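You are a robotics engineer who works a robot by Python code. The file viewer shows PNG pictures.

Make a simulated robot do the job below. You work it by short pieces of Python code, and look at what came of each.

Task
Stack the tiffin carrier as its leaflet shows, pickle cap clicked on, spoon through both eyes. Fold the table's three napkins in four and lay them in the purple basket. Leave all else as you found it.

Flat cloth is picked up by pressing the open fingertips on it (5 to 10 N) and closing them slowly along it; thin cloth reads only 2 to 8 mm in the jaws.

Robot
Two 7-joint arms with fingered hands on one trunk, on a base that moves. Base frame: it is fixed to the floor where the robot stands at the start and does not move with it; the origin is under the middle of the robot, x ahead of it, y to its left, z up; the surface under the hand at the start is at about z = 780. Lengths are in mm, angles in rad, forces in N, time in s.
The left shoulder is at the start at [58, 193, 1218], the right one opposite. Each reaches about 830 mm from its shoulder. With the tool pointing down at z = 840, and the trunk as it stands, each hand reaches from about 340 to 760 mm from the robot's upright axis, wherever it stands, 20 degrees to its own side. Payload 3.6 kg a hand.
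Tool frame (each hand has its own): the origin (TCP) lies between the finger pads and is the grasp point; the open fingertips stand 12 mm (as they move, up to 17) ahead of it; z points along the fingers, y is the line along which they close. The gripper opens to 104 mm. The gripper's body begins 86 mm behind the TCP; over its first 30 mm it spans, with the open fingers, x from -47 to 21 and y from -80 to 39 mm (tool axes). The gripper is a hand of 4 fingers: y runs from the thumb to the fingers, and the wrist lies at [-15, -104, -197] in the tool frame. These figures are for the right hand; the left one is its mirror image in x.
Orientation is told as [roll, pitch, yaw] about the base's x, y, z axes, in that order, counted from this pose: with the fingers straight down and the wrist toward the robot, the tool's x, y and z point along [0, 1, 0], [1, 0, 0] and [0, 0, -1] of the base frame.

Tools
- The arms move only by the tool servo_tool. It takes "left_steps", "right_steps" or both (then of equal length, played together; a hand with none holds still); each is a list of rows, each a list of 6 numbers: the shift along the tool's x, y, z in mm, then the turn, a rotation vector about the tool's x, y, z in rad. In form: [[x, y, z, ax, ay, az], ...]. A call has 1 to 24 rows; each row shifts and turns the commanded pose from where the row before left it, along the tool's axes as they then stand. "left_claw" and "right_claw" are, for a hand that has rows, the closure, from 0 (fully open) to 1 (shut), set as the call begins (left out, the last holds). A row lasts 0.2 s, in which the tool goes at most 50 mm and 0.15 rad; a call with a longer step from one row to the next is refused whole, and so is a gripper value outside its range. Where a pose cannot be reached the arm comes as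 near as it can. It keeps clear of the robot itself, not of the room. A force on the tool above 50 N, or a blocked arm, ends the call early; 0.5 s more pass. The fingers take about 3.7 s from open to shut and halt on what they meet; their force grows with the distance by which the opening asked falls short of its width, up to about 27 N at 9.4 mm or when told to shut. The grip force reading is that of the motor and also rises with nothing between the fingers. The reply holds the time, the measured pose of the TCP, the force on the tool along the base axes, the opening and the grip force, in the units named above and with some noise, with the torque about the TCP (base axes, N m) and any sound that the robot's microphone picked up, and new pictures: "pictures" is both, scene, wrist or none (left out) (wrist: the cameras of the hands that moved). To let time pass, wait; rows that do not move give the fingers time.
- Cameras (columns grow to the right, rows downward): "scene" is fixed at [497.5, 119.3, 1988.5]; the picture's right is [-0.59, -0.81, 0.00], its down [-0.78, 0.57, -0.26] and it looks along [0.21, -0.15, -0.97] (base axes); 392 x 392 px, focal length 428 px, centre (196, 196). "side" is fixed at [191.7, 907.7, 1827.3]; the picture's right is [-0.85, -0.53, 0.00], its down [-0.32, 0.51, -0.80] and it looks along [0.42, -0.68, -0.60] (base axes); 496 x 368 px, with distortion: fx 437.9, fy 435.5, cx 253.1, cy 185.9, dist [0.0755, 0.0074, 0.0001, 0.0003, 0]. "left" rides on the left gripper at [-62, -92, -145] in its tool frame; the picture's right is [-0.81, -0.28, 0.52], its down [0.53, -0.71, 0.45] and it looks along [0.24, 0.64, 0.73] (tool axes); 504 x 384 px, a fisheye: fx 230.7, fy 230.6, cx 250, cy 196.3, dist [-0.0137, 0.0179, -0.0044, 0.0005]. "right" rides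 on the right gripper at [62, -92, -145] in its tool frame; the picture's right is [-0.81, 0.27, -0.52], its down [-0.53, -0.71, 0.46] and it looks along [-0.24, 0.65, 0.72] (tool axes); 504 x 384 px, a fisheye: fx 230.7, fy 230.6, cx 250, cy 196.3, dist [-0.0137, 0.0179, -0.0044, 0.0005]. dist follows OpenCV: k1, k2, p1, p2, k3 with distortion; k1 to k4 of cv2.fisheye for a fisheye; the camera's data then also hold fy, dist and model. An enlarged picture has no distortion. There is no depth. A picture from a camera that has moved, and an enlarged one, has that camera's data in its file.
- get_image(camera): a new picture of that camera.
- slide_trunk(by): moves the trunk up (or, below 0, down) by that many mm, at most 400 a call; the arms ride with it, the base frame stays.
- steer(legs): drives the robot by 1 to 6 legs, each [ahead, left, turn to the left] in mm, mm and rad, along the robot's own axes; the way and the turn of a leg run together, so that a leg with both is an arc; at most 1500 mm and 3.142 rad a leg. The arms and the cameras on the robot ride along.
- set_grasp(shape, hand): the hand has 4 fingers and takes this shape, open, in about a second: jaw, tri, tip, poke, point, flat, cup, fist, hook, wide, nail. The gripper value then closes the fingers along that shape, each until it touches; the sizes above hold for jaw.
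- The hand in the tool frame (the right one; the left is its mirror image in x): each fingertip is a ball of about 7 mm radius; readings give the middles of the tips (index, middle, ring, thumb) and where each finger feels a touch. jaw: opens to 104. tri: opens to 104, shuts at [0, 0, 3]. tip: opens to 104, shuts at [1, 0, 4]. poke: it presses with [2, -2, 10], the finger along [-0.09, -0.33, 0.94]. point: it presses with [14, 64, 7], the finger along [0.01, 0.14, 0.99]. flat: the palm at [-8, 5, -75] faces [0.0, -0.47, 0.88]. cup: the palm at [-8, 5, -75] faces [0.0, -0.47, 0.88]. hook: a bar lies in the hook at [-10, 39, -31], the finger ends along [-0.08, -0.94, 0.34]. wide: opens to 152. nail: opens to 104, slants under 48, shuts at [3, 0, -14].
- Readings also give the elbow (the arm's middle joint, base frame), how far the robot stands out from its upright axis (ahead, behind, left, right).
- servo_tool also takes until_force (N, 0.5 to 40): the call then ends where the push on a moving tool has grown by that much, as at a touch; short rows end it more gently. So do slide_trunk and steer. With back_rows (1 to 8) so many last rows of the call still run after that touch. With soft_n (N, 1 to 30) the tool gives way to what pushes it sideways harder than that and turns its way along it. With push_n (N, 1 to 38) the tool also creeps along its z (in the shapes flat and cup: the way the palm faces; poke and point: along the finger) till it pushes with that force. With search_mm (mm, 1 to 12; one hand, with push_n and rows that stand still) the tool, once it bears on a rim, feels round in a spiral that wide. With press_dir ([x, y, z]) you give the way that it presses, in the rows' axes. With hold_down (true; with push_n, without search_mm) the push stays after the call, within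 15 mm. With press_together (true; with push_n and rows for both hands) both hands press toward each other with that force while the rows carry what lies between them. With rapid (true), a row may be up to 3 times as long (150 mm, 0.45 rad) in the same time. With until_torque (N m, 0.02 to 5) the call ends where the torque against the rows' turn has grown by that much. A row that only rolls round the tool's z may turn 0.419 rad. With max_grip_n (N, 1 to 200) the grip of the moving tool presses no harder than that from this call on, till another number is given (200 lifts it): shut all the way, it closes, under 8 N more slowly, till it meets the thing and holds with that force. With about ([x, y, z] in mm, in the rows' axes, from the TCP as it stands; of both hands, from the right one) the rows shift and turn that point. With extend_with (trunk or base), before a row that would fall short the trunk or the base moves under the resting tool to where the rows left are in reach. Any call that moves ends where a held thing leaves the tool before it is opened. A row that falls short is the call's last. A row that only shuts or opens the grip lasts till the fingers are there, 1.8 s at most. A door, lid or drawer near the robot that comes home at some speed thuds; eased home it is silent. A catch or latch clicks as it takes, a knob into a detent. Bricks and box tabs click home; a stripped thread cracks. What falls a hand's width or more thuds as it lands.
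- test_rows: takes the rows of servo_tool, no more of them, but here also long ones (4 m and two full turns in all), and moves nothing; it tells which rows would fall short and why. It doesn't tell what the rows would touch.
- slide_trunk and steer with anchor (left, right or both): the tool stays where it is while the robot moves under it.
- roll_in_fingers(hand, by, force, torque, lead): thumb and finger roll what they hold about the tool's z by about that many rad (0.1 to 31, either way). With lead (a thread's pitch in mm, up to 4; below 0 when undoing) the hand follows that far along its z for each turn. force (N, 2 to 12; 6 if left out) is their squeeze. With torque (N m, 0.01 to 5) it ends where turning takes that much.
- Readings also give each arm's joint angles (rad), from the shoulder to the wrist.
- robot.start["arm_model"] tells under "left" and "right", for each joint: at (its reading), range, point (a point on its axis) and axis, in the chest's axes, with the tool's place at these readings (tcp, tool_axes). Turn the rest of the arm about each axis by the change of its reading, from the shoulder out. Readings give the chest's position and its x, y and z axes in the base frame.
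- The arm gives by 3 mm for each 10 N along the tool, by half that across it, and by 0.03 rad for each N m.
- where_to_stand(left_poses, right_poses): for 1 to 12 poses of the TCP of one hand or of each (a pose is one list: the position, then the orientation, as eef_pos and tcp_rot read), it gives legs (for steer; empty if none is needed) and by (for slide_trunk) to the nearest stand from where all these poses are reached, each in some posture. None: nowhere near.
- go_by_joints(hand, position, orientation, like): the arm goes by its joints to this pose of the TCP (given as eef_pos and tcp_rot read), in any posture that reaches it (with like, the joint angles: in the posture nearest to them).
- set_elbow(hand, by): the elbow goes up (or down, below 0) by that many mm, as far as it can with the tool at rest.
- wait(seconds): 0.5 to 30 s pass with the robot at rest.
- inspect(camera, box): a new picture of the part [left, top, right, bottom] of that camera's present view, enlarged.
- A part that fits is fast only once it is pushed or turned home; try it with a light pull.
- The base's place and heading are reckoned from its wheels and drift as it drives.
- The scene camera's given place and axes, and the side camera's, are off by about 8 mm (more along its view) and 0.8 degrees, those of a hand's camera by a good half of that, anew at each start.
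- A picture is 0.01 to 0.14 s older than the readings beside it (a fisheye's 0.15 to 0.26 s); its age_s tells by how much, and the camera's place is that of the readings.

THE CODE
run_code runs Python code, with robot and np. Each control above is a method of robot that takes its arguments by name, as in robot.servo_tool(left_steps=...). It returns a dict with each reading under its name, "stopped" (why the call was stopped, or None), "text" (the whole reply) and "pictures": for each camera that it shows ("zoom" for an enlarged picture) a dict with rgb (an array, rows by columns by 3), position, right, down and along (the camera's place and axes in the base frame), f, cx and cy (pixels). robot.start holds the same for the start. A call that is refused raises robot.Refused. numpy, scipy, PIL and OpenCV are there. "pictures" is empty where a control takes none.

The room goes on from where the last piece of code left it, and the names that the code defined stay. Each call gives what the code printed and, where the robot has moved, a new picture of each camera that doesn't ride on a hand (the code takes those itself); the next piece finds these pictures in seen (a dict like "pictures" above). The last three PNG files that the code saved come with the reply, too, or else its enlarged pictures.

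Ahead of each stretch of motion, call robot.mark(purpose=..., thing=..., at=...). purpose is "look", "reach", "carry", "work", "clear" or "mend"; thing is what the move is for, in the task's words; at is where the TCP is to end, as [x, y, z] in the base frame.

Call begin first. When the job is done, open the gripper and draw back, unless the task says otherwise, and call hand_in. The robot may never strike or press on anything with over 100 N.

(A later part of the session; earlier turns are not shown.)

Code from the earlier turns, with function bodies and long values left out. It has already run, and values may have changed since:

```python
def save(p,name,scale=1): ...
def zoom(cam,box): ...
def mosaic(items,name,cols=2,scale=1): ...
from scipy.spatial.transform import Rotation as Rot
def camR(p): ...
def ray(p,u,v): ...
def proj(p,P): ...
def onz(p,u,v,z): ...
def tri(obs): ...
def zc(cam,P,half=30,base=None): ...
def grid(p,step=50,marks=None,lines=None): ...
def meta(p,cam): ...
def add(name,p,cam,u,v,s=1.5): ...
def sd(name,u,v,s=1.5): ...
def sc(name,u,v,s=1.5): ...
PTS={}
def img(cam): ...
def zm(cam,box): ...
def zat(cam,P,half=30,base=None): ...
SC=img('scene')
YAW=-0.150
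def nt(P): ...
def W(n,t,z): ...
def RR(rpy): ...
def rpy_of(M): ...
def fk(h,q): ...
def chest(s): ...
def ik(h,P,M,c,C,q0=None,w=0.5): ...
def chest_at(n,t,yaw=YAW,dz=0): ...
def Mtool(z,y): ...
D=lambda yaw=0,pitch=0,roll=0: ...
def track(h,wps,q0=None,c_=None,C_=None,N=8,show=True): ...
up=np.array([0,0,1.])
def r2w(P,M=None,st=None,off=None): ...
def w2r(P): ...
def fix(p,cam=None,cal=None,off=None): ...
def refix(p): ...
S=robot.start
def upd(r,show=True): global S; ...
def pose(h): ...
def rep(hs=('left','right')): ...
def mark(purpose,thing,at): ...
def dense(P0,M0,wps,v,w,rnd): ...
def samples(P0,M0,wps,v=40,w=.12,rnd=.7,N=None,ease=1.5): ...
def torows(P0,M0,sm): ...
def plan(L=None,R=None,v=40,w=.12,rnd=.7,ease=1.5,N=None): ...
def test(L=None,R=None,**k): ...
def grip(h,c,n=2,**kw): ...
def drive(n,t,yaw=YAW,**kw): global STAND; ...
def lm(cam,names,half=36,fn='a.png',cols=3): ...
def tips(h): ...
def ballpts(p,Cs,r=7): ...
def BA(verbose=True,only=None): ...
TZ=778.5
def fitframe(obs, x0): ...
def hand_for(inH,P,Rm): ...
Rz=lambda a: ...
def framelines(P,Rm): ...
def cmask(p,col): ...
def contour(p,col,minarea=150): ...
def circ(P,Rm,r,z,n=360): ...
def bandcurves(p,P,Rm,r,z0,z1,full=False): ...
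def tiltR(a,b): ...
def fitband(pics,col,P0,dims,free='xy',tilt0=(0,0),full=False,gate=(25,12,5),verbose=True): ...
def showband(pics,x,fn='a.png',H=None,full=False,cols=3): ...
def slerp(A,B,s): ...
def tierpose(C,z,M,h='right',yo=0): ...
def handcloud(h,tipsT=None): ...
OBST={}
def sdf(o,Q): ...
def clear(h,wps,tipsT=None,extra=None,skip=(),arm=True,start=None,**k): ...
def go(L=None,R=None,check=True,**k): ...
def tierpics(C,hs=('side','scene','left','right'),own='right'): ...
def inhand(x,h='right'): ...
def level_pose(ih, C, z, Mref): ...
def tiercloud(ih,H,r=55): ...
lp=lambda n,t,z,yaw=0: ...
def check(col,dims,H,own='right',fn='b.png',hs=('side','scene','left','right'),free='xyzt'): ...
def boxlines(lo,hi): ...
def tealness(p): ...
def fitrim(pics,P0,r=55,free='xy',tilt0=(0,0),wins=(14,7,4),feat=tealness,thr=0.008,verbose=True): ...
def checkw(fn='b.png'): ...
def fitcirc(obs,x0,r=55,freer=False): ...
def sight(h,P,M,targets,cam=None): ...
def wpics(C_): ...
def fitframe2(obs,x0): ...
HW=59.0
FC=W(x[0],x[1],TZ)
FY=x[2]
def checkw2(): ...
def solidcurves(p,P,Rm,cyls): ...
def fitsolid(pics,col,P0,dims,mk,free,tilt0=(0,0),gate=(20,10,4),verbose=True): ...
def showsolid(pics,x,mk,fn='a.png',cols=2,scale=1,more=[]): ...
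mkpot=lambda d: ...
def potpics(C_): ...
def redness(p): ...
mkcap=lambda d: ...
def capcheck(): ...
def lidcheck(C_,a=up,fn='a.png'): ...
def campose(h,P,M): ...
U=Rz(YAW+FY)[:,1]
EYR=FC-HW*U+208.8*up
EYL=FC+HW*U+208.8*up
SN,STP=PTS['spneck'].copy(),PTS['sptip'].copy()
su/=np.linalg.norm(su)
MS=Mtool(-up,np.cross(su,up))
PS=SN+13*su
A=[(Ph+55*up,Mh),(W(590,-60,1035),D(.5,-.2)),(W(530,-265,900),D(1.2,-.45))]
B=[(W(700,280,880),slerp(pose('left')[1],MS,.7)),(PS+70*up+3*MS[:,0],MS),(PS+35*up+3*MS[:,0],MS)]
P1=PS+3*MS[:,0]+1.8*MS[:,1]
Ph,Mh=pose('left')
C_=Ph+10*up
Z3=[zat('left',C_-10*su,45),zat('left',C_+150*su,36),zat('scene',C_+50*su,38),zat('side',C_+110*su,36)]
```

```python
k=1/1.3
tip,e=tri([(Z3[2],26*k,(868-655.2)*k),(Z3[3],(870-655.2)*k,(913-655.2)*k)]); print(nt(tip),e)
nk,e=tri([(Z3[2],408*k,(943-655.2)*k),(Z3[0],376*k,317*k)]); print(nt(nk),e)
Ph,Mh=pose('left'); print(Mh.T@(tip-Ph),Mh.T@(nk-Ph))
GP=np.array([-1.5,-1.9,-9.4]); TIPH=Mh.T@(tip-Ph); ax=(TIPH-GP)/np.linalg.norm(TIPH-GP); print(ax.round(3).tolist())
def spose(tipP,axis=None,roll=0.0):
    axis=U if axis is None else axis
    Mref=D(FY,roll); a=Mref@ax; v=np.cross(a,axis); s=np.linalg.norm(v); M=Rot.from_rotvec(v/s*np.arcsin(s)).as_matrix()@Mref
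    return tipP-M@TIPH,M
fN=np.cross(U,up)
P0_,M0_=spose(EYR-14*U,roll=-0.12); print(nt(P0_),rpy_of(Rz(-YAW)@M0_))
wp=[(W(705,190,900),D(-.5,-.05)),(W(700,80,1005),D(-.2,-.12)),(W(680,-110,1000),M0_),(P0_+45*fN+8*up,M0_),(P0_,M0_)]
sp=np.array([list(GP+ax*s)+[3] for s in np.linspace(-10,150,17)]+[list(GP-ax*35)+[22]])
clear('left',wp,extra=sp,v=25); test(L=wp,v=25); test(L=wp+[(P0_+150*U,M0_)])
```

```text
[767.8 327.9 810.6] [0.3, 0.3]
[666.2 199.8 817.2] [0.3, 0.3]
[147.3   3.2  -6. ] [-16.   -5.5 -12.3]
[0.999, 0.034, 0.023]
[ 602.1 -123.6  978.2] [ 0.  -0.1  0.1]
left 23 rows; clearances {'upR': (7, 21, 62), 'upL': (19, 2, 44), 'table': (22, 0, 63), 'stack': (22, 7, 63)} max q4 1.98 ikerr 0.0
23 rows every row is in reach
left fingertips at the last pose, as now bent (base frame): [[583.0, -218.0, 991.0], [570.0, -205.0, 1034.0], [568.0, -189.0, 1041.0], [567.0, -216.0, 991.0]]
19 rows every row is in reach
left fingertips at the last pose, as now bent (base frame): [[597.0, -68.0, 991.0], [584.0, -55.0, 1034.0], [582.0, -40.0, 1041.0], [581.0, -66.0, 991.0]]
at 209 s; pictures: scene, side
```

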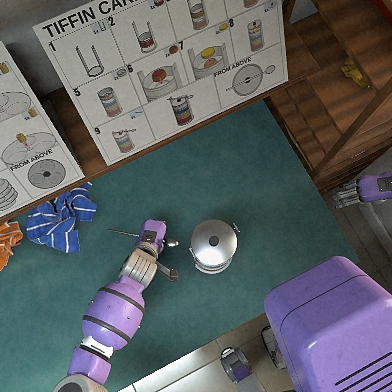

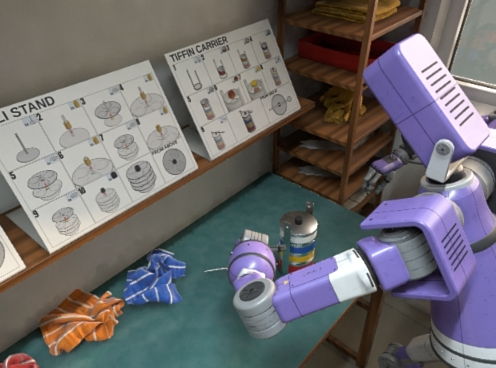

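```python
wp[0]=(W(715,220,905),D(-.52,-.05)); wp[1]=(W(705,110,1010),D(-.25,-.12))
clear('left',wp,extra=sp,v=25)
mark('carry','spoon',P0_)
go(L=wp,v=27,hold=1); print(S.get('left_touch'))
def spics(fn='a.png'):
    Ph,Mh=pose('left'); T=Ph+Mh@TIPH; G=Ph+Mh@GP
    Zs=[zat('right',(T+EYR)/2,16),zat('scene',(T+EYR)/2,16),zat('left',(T+EYR)/2,30),zat('right',G,22),zat('scene',(G+EYL)/2,62),zat('side',(T+EYR)/2,20)]
    mosaic([grid(p,marks=[T,G,EYR,EYL]) for p in Zs],fn,3)
    for p in Zs[:3]: print(p['cam'],proj(p,[T,EYR,EYL]).round().tolist())
    return Zs
Zs=spics()
```

```text
left 25 rows; clearances {'upR': (7, 23, 62), 'table': (22, 0, 63), 'stack': (27, 24, 62), 'upL': (35, 0, 44)} max q4 1.99 ikerr 0.0
left nt [ 603.3 -124.4  977.8] rpy [0.019, -0.119, 0.097] F [-0.2 -0.1 -0.5] T [-0.02, -0.02, 0.01] open 1.0 g 4.6 q [1.8, -0.24, -1.59, 1.58, 0.65, -1.84, 1.79] el [ 519.7  161.5 1159. ]
t 214.4 stopped: None [('left_touch', [[-2.4, 0.2, -10.3], None, None, [-1.0, -4.9, -9.3]]), ("left joints allow a turn about the tool's z of", [2.793, -0.349])]
[[-2.4, 0.2, -10.3], None, None, [-1.0, -4.9, -9.3]]
right [[260.0, 275.0], [234.0, 251.0], [78.0, 116.0]]
scene [[230.0, 170.0], [166.0, 211.0], [-363.0, 521.0]]
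left [[311.0, 205.0], [258.0, 237.0], [-81.0, 434.0]]
at 214 s; pictures: scene, side, a.png
```

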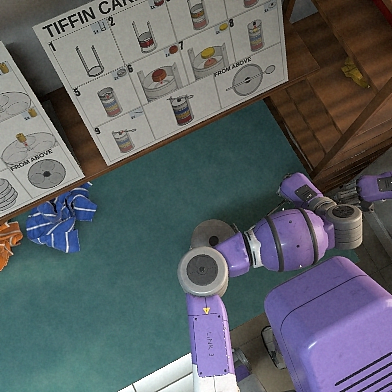

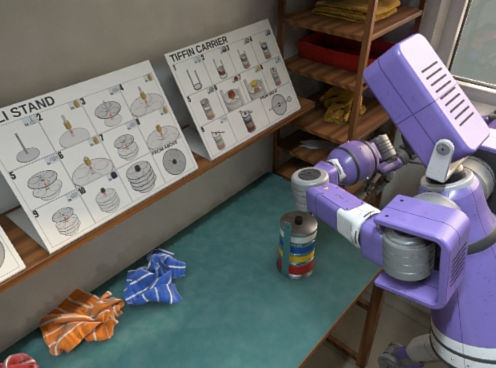

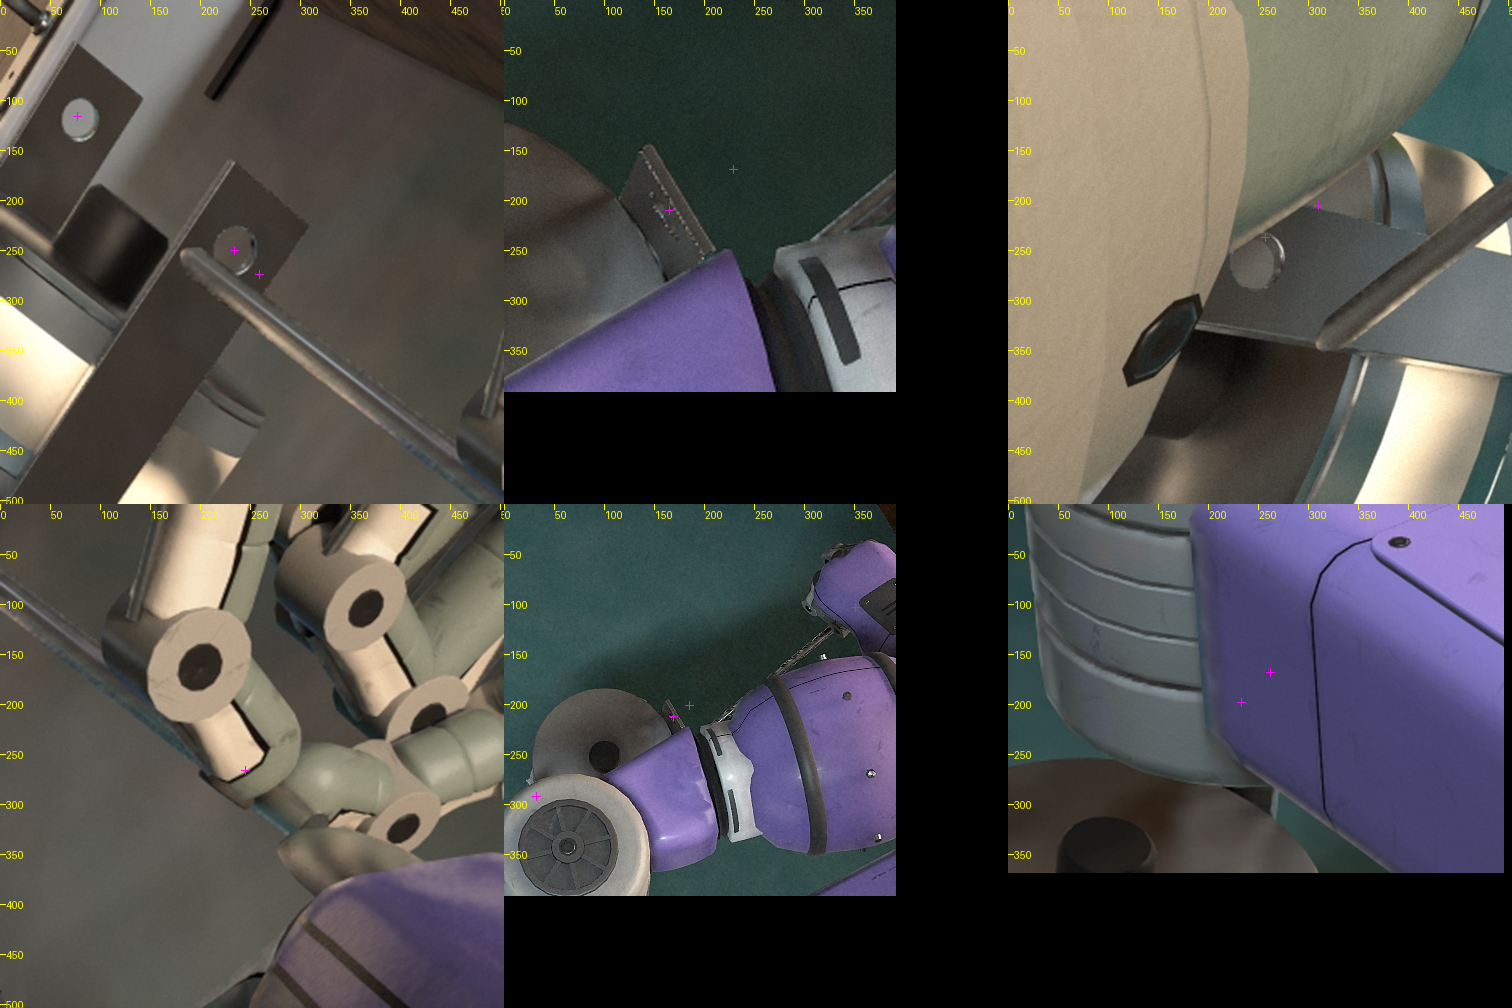

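```python
def line3(obs):
    ns=[];os_=[]
    for p,a,b in obs:
        o,d1=ray(p,*a); _,d2=ray(p,*b); nn=np.cross(d1,d2); ns.append(nn/np.linalg.norm(nn)); os_.append(o)
    d=np.linalg.svd(np.array(ns))[2][-1]; return d*np.sign(d@U)
tip,e=tri([(Zs[0],183,253),(Zs[2],312,347)]); print('tip',nt(tip),e)
eye,e=tri([(Zs[0],235,250),(Zs[2],249,259)]); print('eye',nt(eye),e,nt(EYR))
d=line3([(Zs[0],(183,253),(480,482)),(Zs[2],(312,347),(500,190))]); print(nt(d*100))
Ph,Mh=pose('left'); G=Ph+Mh@GP; print('grip',nt(G),nt((tip-G)/np.linalg.norm(tip-G)*100),np.linalg.norm(tip-G),Mh.T@(tip-Ph))
```

```text
tip [569.7  19.3 981.4] [2.7, 2.7]
eye [587.3  36.4 987.7] [1.9, 1.9] [589.6  37.1 987.3]
[-23.6  97.1  -3.4]
grip [ 600.4 -126.4  986.9] [-20.6  97.8  -3.7] 148.958480641443 [146.3 -18.9  -3.1]
at 214 s; pictures: none, as the robot has not moved
```

```python
def anchor(p,P,uv):
    q=dict(p); o,d=ray(p,*uv); v=P-o; q['position']=p['position']+(v-d*(v@d)); return q
def remeasure(Zs,tr,er,tl,el):
    global TIPH,ax
    a=anchor(Zs[0],EYR,er); b=anchor(Zs[2],EYR,el)
    tip,e=tri([(a,*tr),(b,*tl)]); Ph,Mh=pose('left'); G=Ph+Mh@GP
    f=lambda P: np.array([(P-EYR)@fN,(P-EYR)@U,P[2]-EYR[2]])
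    print('tip rel eye (across,along,up)',f(tip),e,'grip',f(G),'len',np.linalg.norm(tip-G))
    TIPH=Mh.T@(tip-Ph); ax=(TIPH-GP)/np.linalg.norm(TIPH-GP); print(TIPH)
remeasure(Zs,(183,253),(235,250),(312,347),(249,259))
P1,M1=spose(EYR-9*U,roll=-0.12); print(nt(P1),rpy_of(Rz(-YAW)@M1))
go(L=[(P1,M1)],v=4,w=.025,hold=2); print(S.get('left_touch'))
Zs=spics()
```

```text
tip rel eye (across,along,up) [-18.6 -16.   -6.4] [0.8, 0.8] grip [   1.1 -163.8   -0.4] len 149.25825478440552
[146.9 -16.7  -2.3]
[ 602.1 -119.   978.3] [ 0.1 -0.1 -0. ]
left nt [ 603.1 -119.1  978.3] rpy [0.061, -0.119, -0.034] F [-0.3  0.1 -0.5] T [-0.04, -0.05, -0.01] open 0.5 g 4.7 q [1.82, -0.19, -1.6, 1.64, 0.66, -1.78, 1.69] el [ 524.8  174.4 1163. ]
t 216.4 stopped: None [('left_mean force', [-0.24, 0.11, -0.59]), ('left_touch', [[-0.4, 0.0, -8.2], None, None, [-1.3, -5.3, -9.4]]), ('right_mean force', [0.18, -0.09, 0.37]), ("left joints allow a turn about the tool's z of", [2.793, -0.524])]
[[-0.4, 0.0, -8.2], None, None, [-1.3, -5.3, -9.4]]
right [[259.0, 263.0], [243.0, 251.0], [86.0, 116.0]]
scene [[219.0, 186.0], [178.0, 211.0], [-351.0, 521.0]]
left [[305.0, 201.0], [276.0, 225.0], [-70.0, 492.0]]
at 216 s; pictures: scene, side, a.png
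```

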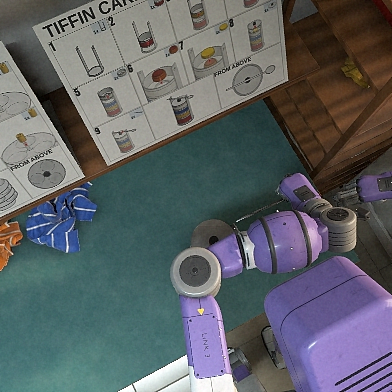

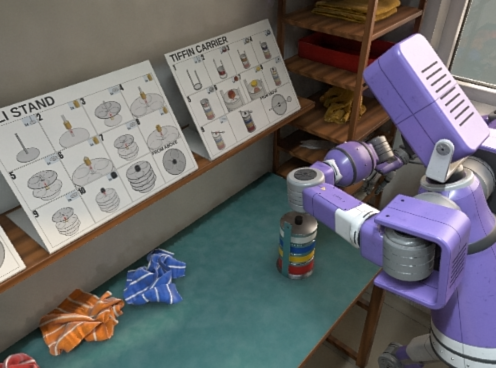

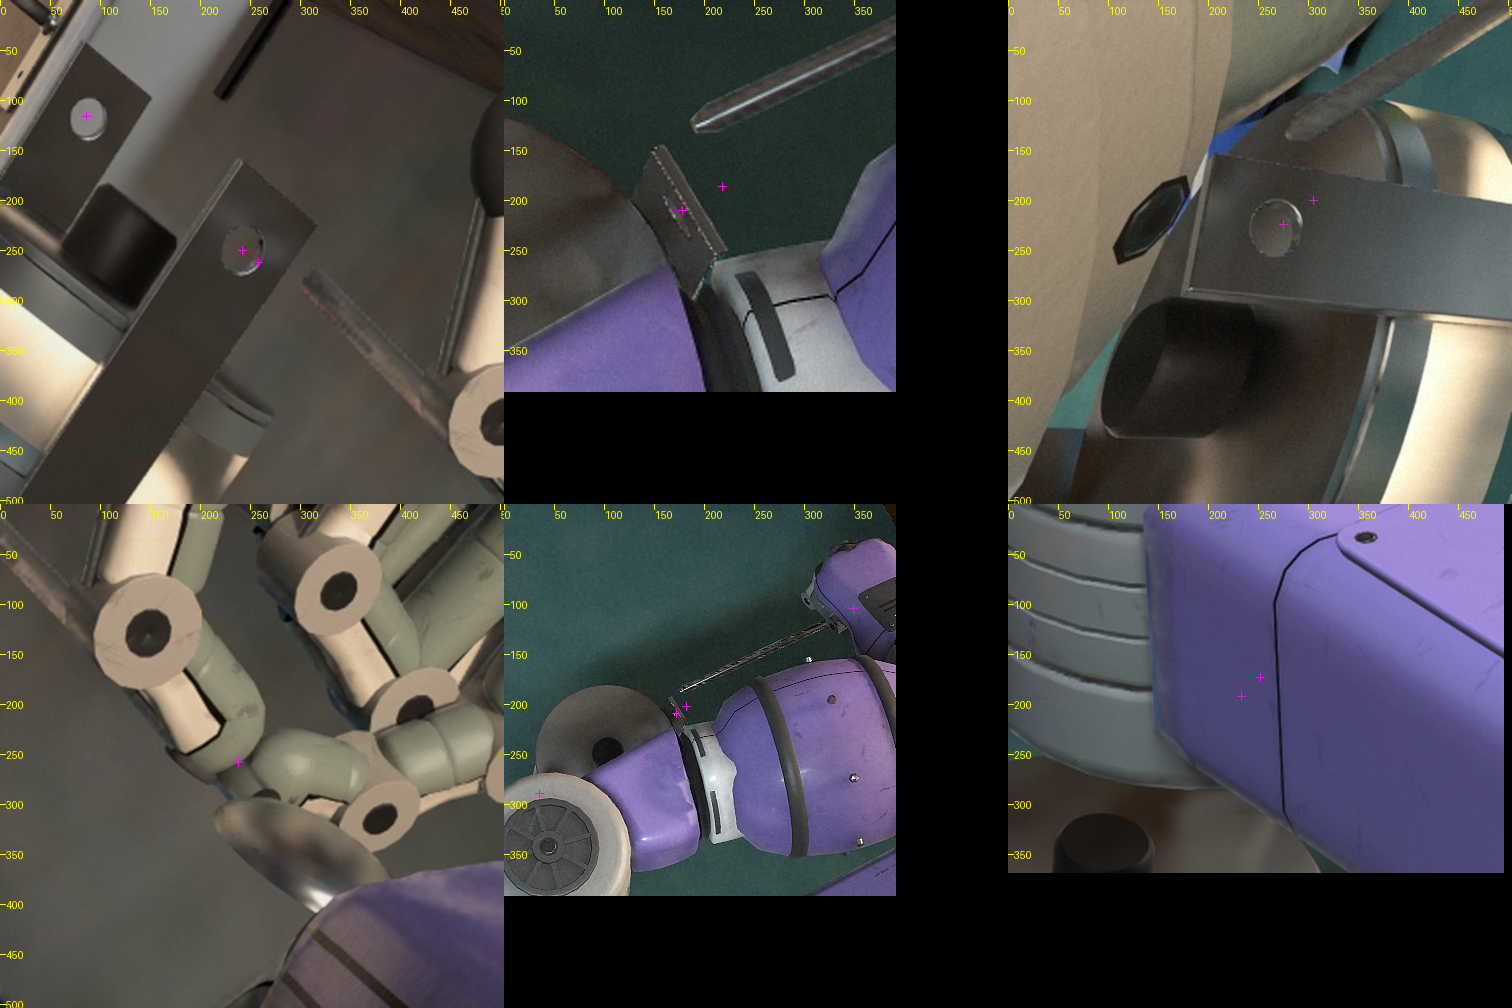

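```python
ims=[]
for i in range(6):
    z=zat('scene',EYR-10*U,16); ims.append(grid(z,marks=[EYR]))
    upd(robot.wait(seconds=0.5),False); print(S['left_fingertips'][0],S['left_fingertips'][3],S.get('left_touch'),S['left_grasp_force'])
mosaic(ims,'a.png',3)
```

```text
[-4.0, 6.2, -14.3] [-1.4, -9.5, -15.3] [[-1.4, -0.3, -8.5], None, None, [-0.7, -5.0, -8.9]] 4.6
[-4.0, 6.2, -14.3] [-1.4, -9.5, -15.3] [[-0.7, 0.3, -9.6], None, None, [-0.9, -5.2, -9.2]] 5.9
[-4.0, 6.2, -14.3] [-1.4, -9.5, -15.3] [[-1.7, -0.8, -9.2], None, None, [-1.2, -5.7, -8.7]] 4.9
[-4.0, 6.2, -14.3] [-1.4, -9.5, -15.3] [[-1.3, 0.3, -8.7], None, None, [-1.4, -5.2, -9.4]] 4.9
[-4.0, 6.2, -14.3] [-1.4, -9.5, -15.3] [[-1.4, 0.1, -8.9], None, None, [-0.6, -5.0, -9.4]] 5.1
[-4.0, 6.2, -14.3] [-1.4, -9.5, -15.3] [[-1.0, -0.4, -8.1], None, None, [-1.0, -4.9, -8.2]] 5.4
at 219 s; pictures: scene, side, a.png
```

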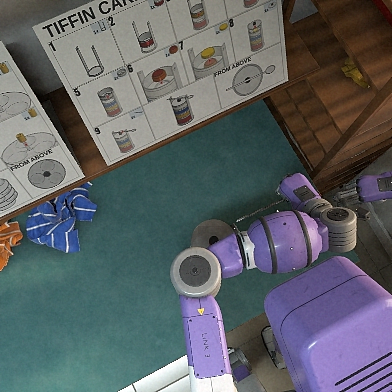

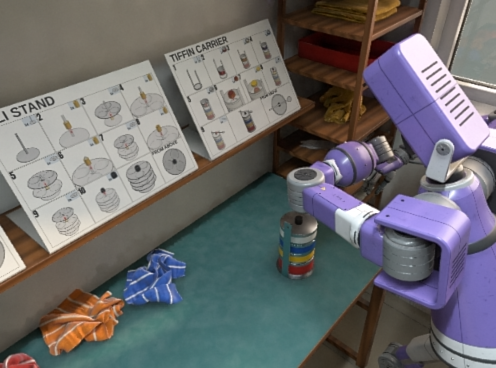

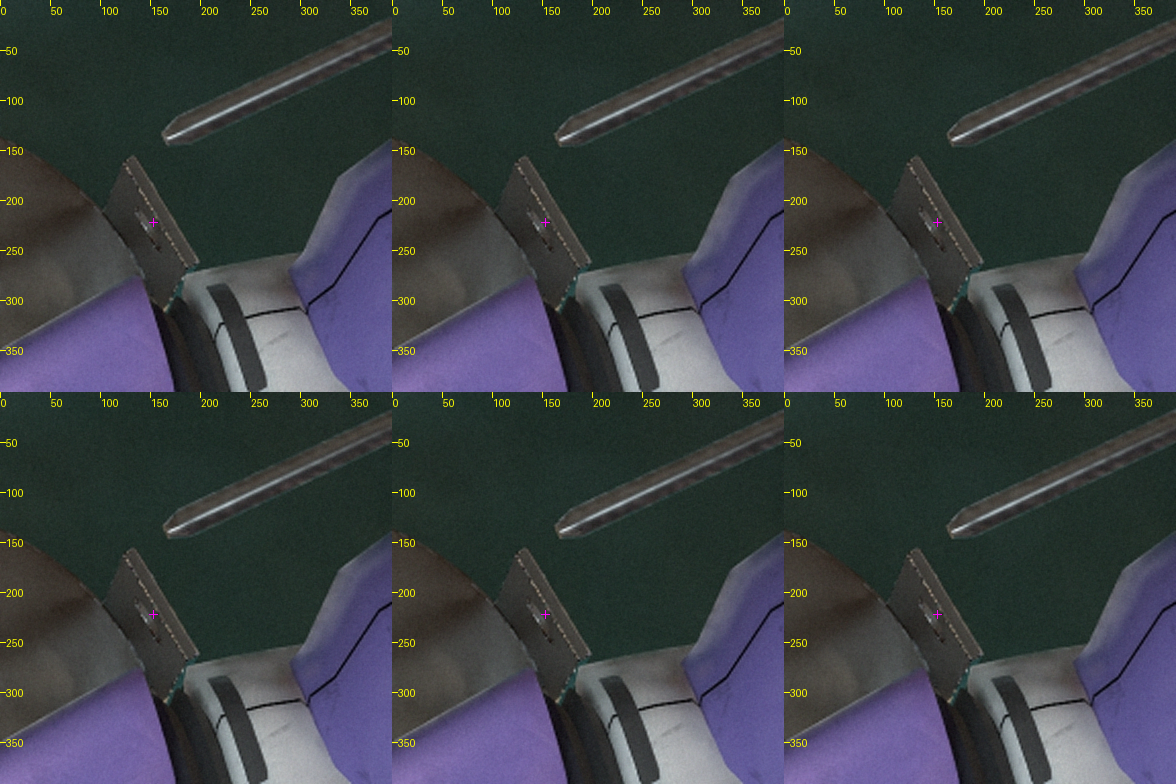

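```python
remeasure(Zs,(306,274),(243,250),(281,135),(267,228))
Ph,Mh=pose('left'); T=Ph+Mh@TIPH; print('scene check',proj(z,T))
d=(EYR-7*U)-T; print(nt(d))
go(L=[(Ph+d,Mh)],v=2.5,hold=1); print(S['left_fingertips'],S.get('left_touch'))
Zs=spics()
```

```text
tip rel eye (across,along,up) [12.4 -8.   4.4] [0.5, 0.5] grip [   0.9 -158.5   -0.1] len 150.94348562779822
[149.4  -3.9  -4.9]
scene check [[157.2 143.2]]
[-12.5   0.3  -4.4]
left nt [ 589.8 -118.6  974.3] rpy [0.061, -0.119, -0.034] F [-0.1  0.2 -0.4] T [-0.05, -0.01, -0.01] open 0.5 g 4.9 q [1.83, -0.2, -1.62, 1.67, 0.67, -1.81, 1.73] el [ 524.1  172.3 1162. ]
t 221.1 stopped: None [('left_touch', [[0.7, 0.0, -10.2], None, None, [0.1, -5.0, -9.2]]), ("left joints allow a turn about the tool's z of", [2.793, -0.524])]
[[-4.0, 6.2, -14.3], [9.5, -2.7, -56.9], [25.6, -4.7, -63.6], [-1.4, -9.5, -15.3]] [[0.7, 0.0, -10.2], None, None, [0.1, -5.0, -9.2]]
right [[253.0, 257.0], [242.0, 251.0], [86.0, 116.0]]
scene [[210.0, 183.0], [178.0, 198.0], [-351.0, 509.0]]
left [[296.0, 210.0], [276.0, 225.0], [-71.0, 502.0]]
at 221 s; pictures: scene, side, a.png
```

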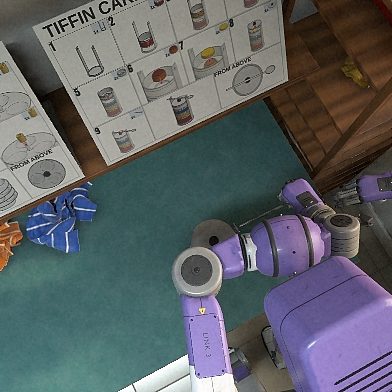

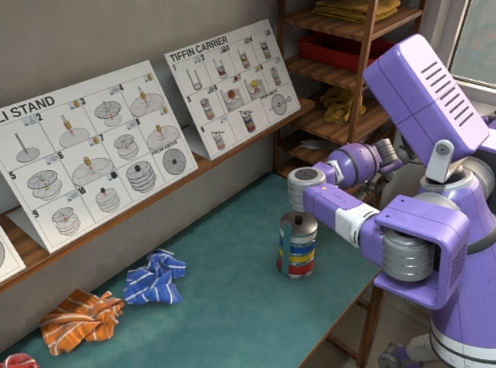

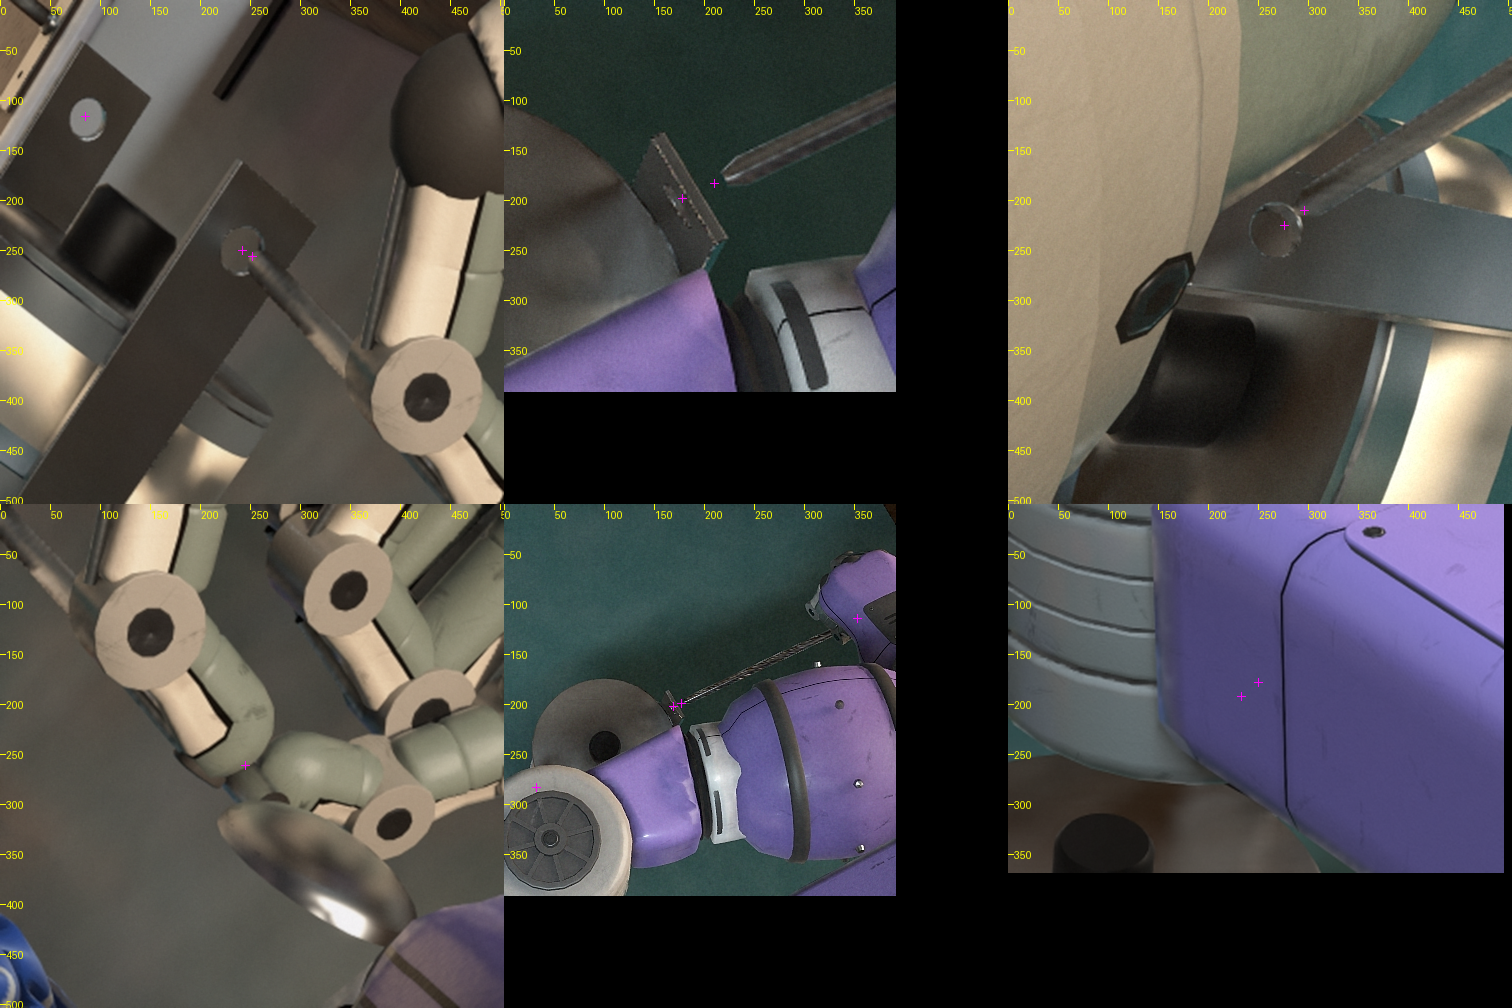

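```python
remeasure(Zs,(251,258),(243,250),(293,207),(268,229))
Ph,Mh=pose('left'); T=Ph+Mh@TIPH; a=Mh@ax
s=((EYR-T)@U)/(a@U); off=EYR-(T+a*s); print(nt(off))
mark('work','spoon',EYR-14*U)
r=go(L=[(Ph+off+a*3,Mh),(Ph+off+a*(s+16),Mh)],v=2.5,until_force=1.8,ease=.5); print(S['left_fingertips'],S.get('left_touch'))
Zs=spics()
```

```text
tip rel eye (across,along,up) [-0.3 -7.2 -0. ] [0.7, 0.7] grip [ -12.2 -157.2   -4. ] len 150.50820972772985
[148.9  -3.5  -4.4]
[-0.3 -0.  -0.2]
left nt [590.5 -95.9 974. ] rpy [0.061, -0.119, -0.034] F [-0.1 -0.2 -0.4] T [0.0, -0.02, 0.03] open 0.5 g 4.4 q [1.82, -0.13, -1.61, 1.76, 0.67, -1.82, 1.74] el [ 529.9  194.4 1160. ]
t 223.6 stopped: None [('left_touch', [[-1.0, -0.2, -9.3], None, None, [-1.5, -4.9, -8.9]]), ("left joints allow a turn about the tool's z of", [2.967, -0.873])]
[[-4.0, 6.2, -14.3], [9.5, -2.7, -56.9], [25.6, -4.7, -63.6], [-1.4, -9.5, -15.3]] [[-1.0, -0.2, -9.3], None, None, [-1.5, -4.9, -8.9]]
right [[241.0, 256.0], [260.0, 271.0], [104.0, 136.0]]
scene [[154.0, 207.0], [227.0, 174.0], [-302.0, 484.0]]
left [[261.0, 234.0], [313.0, 200.0], [-66.0, 501.0]]
at 224 s; pictures: scene, side, a.png
```

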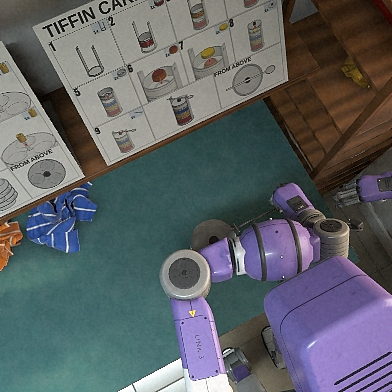

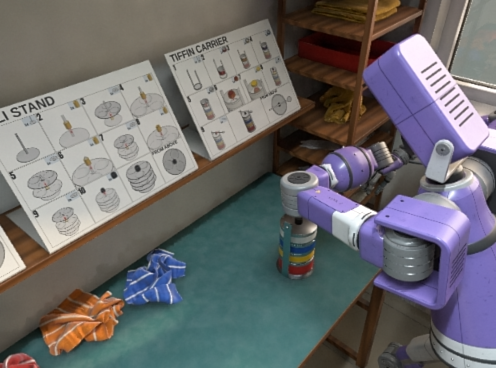

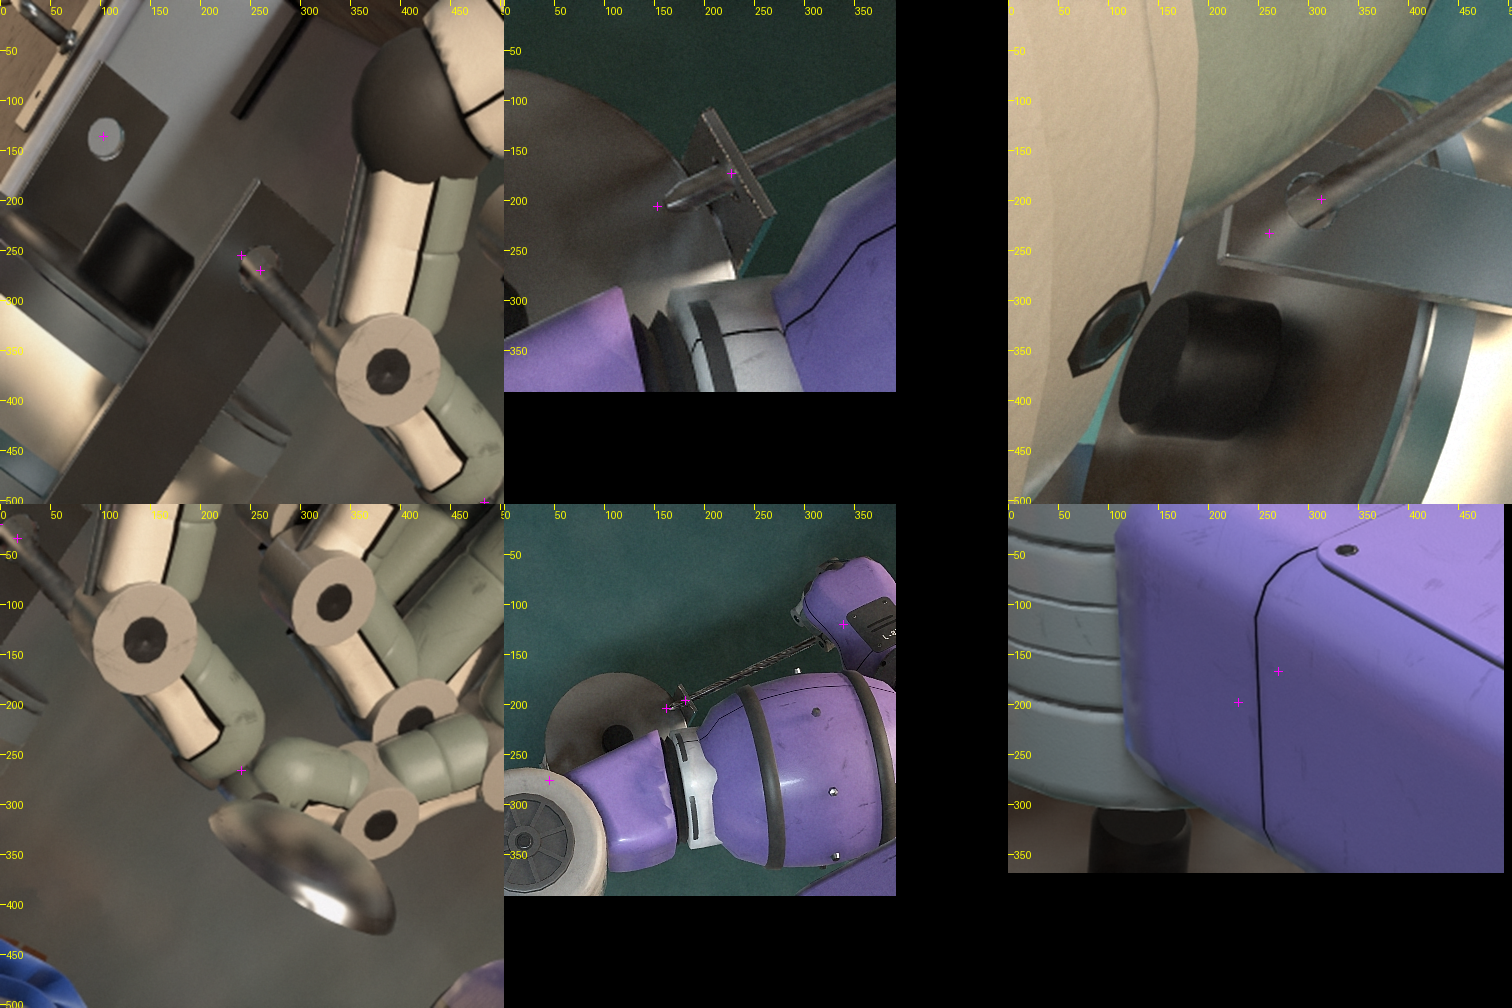

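```python
Ph,Mh=pose('left'); a=Mh@ax; T=Ph+Mh@TIPH; s0=(T-EYR)@U
def spose2(s,f):
    b=a*(1-f)+U*f; b/=np.linalg.norm(b); v=np.cross(a,b); sn=np.linalg.norm(v); M=Rot.from_rotvec(v/max(sn,1e-9)*np.arcsin(sn)).as_matrix()@Mh
    return EYR+b*s-M@TIPH,M
r=go(L=[spose2(s0+8,.5),spose2(s0+16,1),spose2(104,1)],v=5,w=.015,until_force=1.8,ease=.5); print(S['left_fingertips'],S.get('left_touch'))
def spics2(fn='a.png'):
    Ph,Mh=pose('left'); T=Ph+Mh@TIPH; G=Ph+Mh@GP
    Zs=[zat('right',(T+EYL)/2,16),zat('scene',(T+EYL)/2,16),zat('left',(T+EYL)/2,30),zat('left',EYR,40),zat('scene',(G+EYL)/2,45),zat('side',(T+EYL)/2,20)]
    mosaic([grid(p,marks=[T,G,EYR,EYL]) for p in Zs],fn,3)
    for p in Zs[:3]+Zs[5:]: print(p['cam'],proj(p,[T,EYL,EYR]).round().tolist())
    return Zs
Zs=spics2()
```

```text
left nt [594.7  -7.1 977.9] rpy [0.04, -0.119, 0.041] F [-0.   0.2 -0.3] T [-0.04, -0.01, -0.01] open 0.5 g 5.0 q [1.87, 0.14, -1.64, 2.04, 0.71, -1.84, 1.85] el [ 538.9  275.6 1173. ]
t 228.2 stopped: None [('left_touch', [[-0.8, -0.1, -9.3], None, None, [-0.7, -5.9, -9.2]]), ("left joints allow a turn about the tool's z of", [4.538, -1.222])]
[[-4.0, 6.2, -14.3], [9.5, -2.7, -56.9], [25.6, -4.7, -63.6], [-2.2, -10.2, -15.2]] [[-0.8, -0.1, -9.3], None, None, [-0.7, -5.9, -9.2]]
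right [[266.0, 272.0], [248.0, 259.0], [405.0, 394.0]]
scene [[225.0, 176.0], [164.0, 215.0], [693.0, -96.0]]
left [[308.0, 204.0], [264.0, 238.0], [713.0, -60.0]]
side [[268.0, 168.0], [237.0, 201.0], [506.0, -57.0]]
at 228 s; pictures: scene, side, a.png
```

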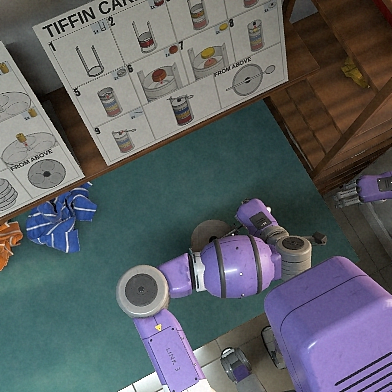

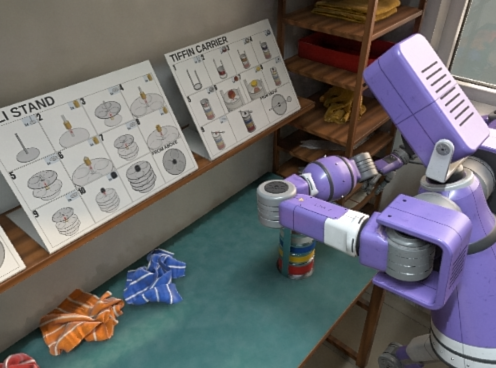

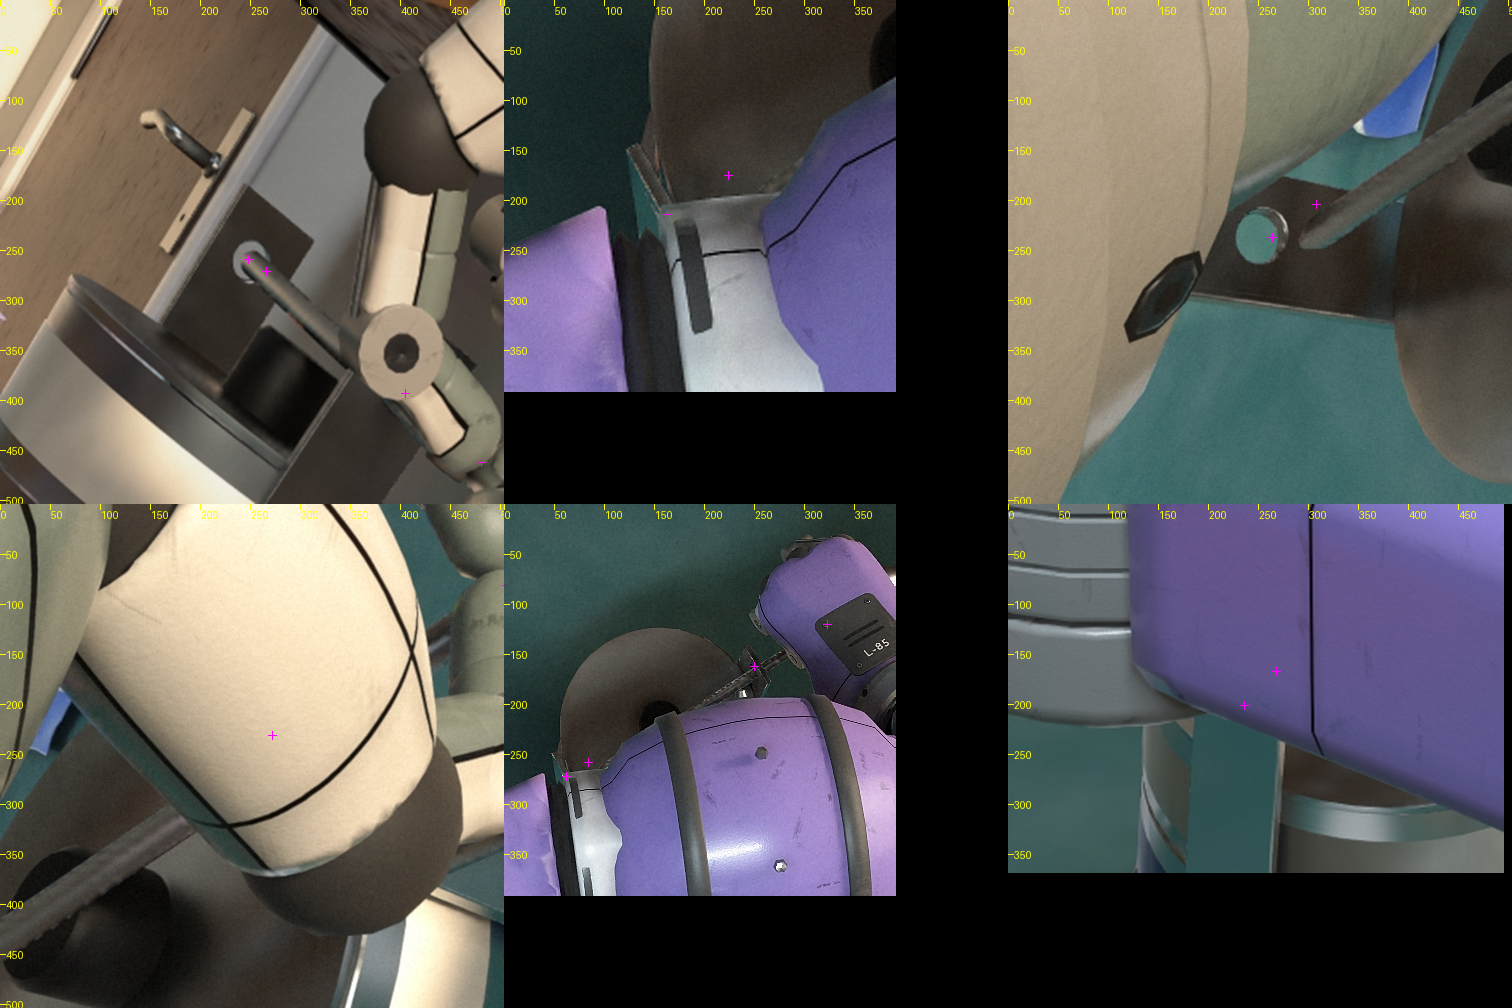

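```python
def remeasure2(Zs,tr,er,tl,el):
    a=anchor(Zs[0],EYL,er); b=anchor(Zs[2],EYL,el)
    tip,e=tri([(a,*tr),(b,*tl)]); Ph,Mh=pose('left'); G=Ph+Mh@GP
    f=lambda P: np.array([(P-EYL)@fN,(P-EYL)@U,P[2]-EYL[2]])
    print('tip rel eye (across,along,up)',f(tip),e,'grip',f(G),'len',np.linalg.norm(tip-G)); return f(tip)
e=remeasure2(Zs,(245,255),(251,261),(293,246),(252,236))
Ph,Mh=pose('left')
r=go(L=[(Ph+fN*e[0]/2.6+up*e[2]/2.6+4*U,Mh)],v=1.2,hold=1); print(S['left_fingertips'],S.get('left_touch'))
Zs=spics2()
```

```text
tip rel eye (across,along,up) [ -8.1 -15.3   0.5] [0.1, 0.1] grip [  -0.6 -164.2   -0.4] len 149.16778839021768
left nt [591.3  -3.6 977.5] rpy [0.042, -0.119, 0.043] F [-0.1 -0.  -0.4] T [-0.02, -0.02, 0.0] open 0.0 g 5.2 q [1.86, 0.14, -1.64, 2.06, 0.71, -1.85, 1.85] el [ 538.4  278.6 1172. ]
t 229.7 stopped: None [('left_touch', [[-0.8, 1.7, -9.2], None, None, [0.2, -4.6, -9.4]]), ("left joints allow a turn about the tool's z of", [4.538, -1.222])]
[[-4.6, 6.3, -13.2], [9.5, -2.7, -56.9], [25.6, -4.7, -63.6], [-2.2, -9.9, -14.9]] [[-0.8, 1.7, -9.2], None, None, [0.2, -4.6, -9.4]]
right [[252.0, 260.0], [249.0, 259.0], [405.0, 393.0]]
scene [[217.0, 189.0], [164.0, 203.0], [693.0, -108.0]]
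left [[300.0, 213.0], [271.0, 220.0], [723.0, -84.0]]
side [[259.0, 176.0], [225.0, 195.0], [490.0, -60.0]]
at 230 s; pictures: scene, side, a.png
```

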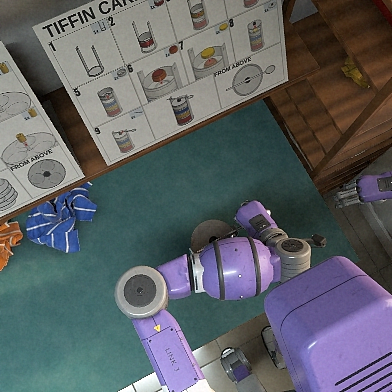

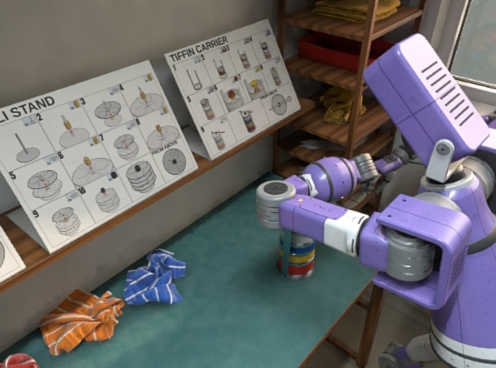

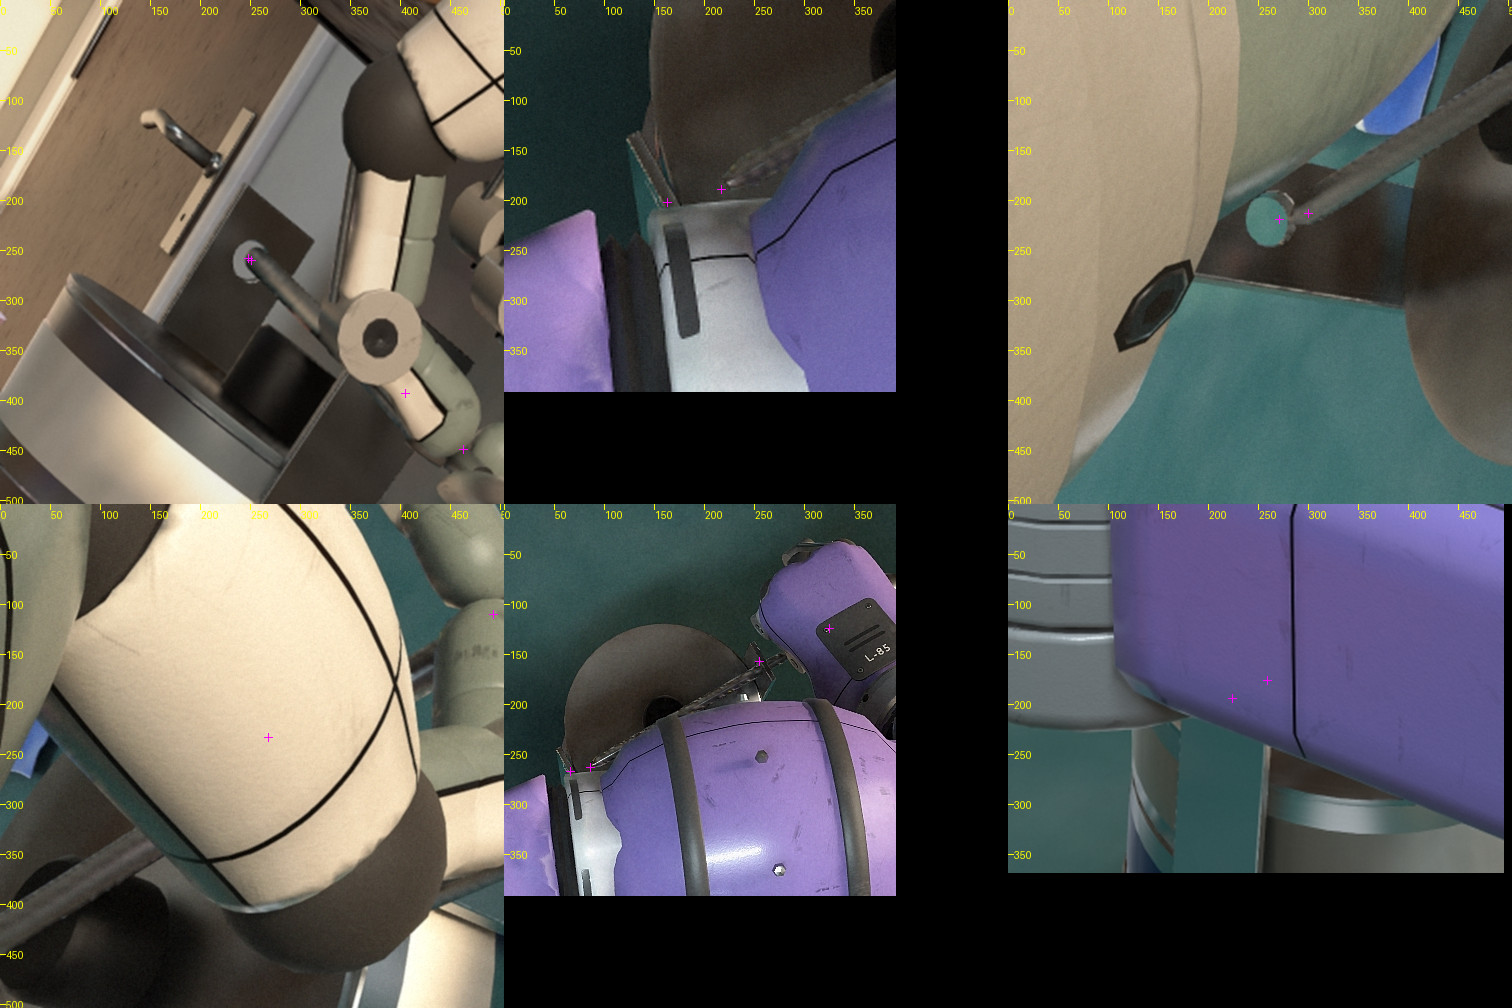

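```python
e=remeasure2(Zs,(250,250),(251,261),(284,216),(260,218))
Ph,Mh=pose('left')
r=go(L=[(Ph+fN*e[0]/3.2-up*0.5+5*U,Mh)],v=1.2,hold=1); print(S['left_fingertips'],S.get('left_touch'))
Zs=spics2()
```

```text
tip rel eye (across,along,up) [ -5.8 -11.9   2.2] [0.7, 0.7] grip [  -3.8 -160.6   -0.8] len 148.67340142752857
left nt [589.5   1.4 977.8] rpy [0.04, -0.119, 0.043] F [-0.2  0.1 -0.5] T [-0.04, -0.03, -0.01] open 0.2 g 5.2 q [1.86, 0.16, -1.64, 2.08, 0.7, -1.86, 1.86] el [ 538.8  282.7 1172. ]
t 231.2 stopped: None [('left_touch', [[-1.0, 1.3, -9.1], None, None, [0.2, -5.1, -9.3]]), ("left joints allow a turn about the tool's z of", [4.538, -1.222])]
[[-4.6, 6.3, -13.2], [9.5, -2.7, -56.9], [25.6, -4.7, -63.6], [-2.7, -10.1, -15.7]] [[-1.0, 1.3, -9.1], None, None, [0.2, -5.1, -9.3]]
right [[251.0, 252.0], [258.0, 259.0], [414.0, 393.0]]
scene [[210.0, 197.0], [176.0, 190.0], [705.0, -120.0]]
left [[292.0, 222.0], [281.0, 210.0], [741.0, -100.0]]
side [[265.0, 178.0], [237.0, 183.0], [502.0, -71.0]]
at 231 s; pictures: scene, side, a.png
```

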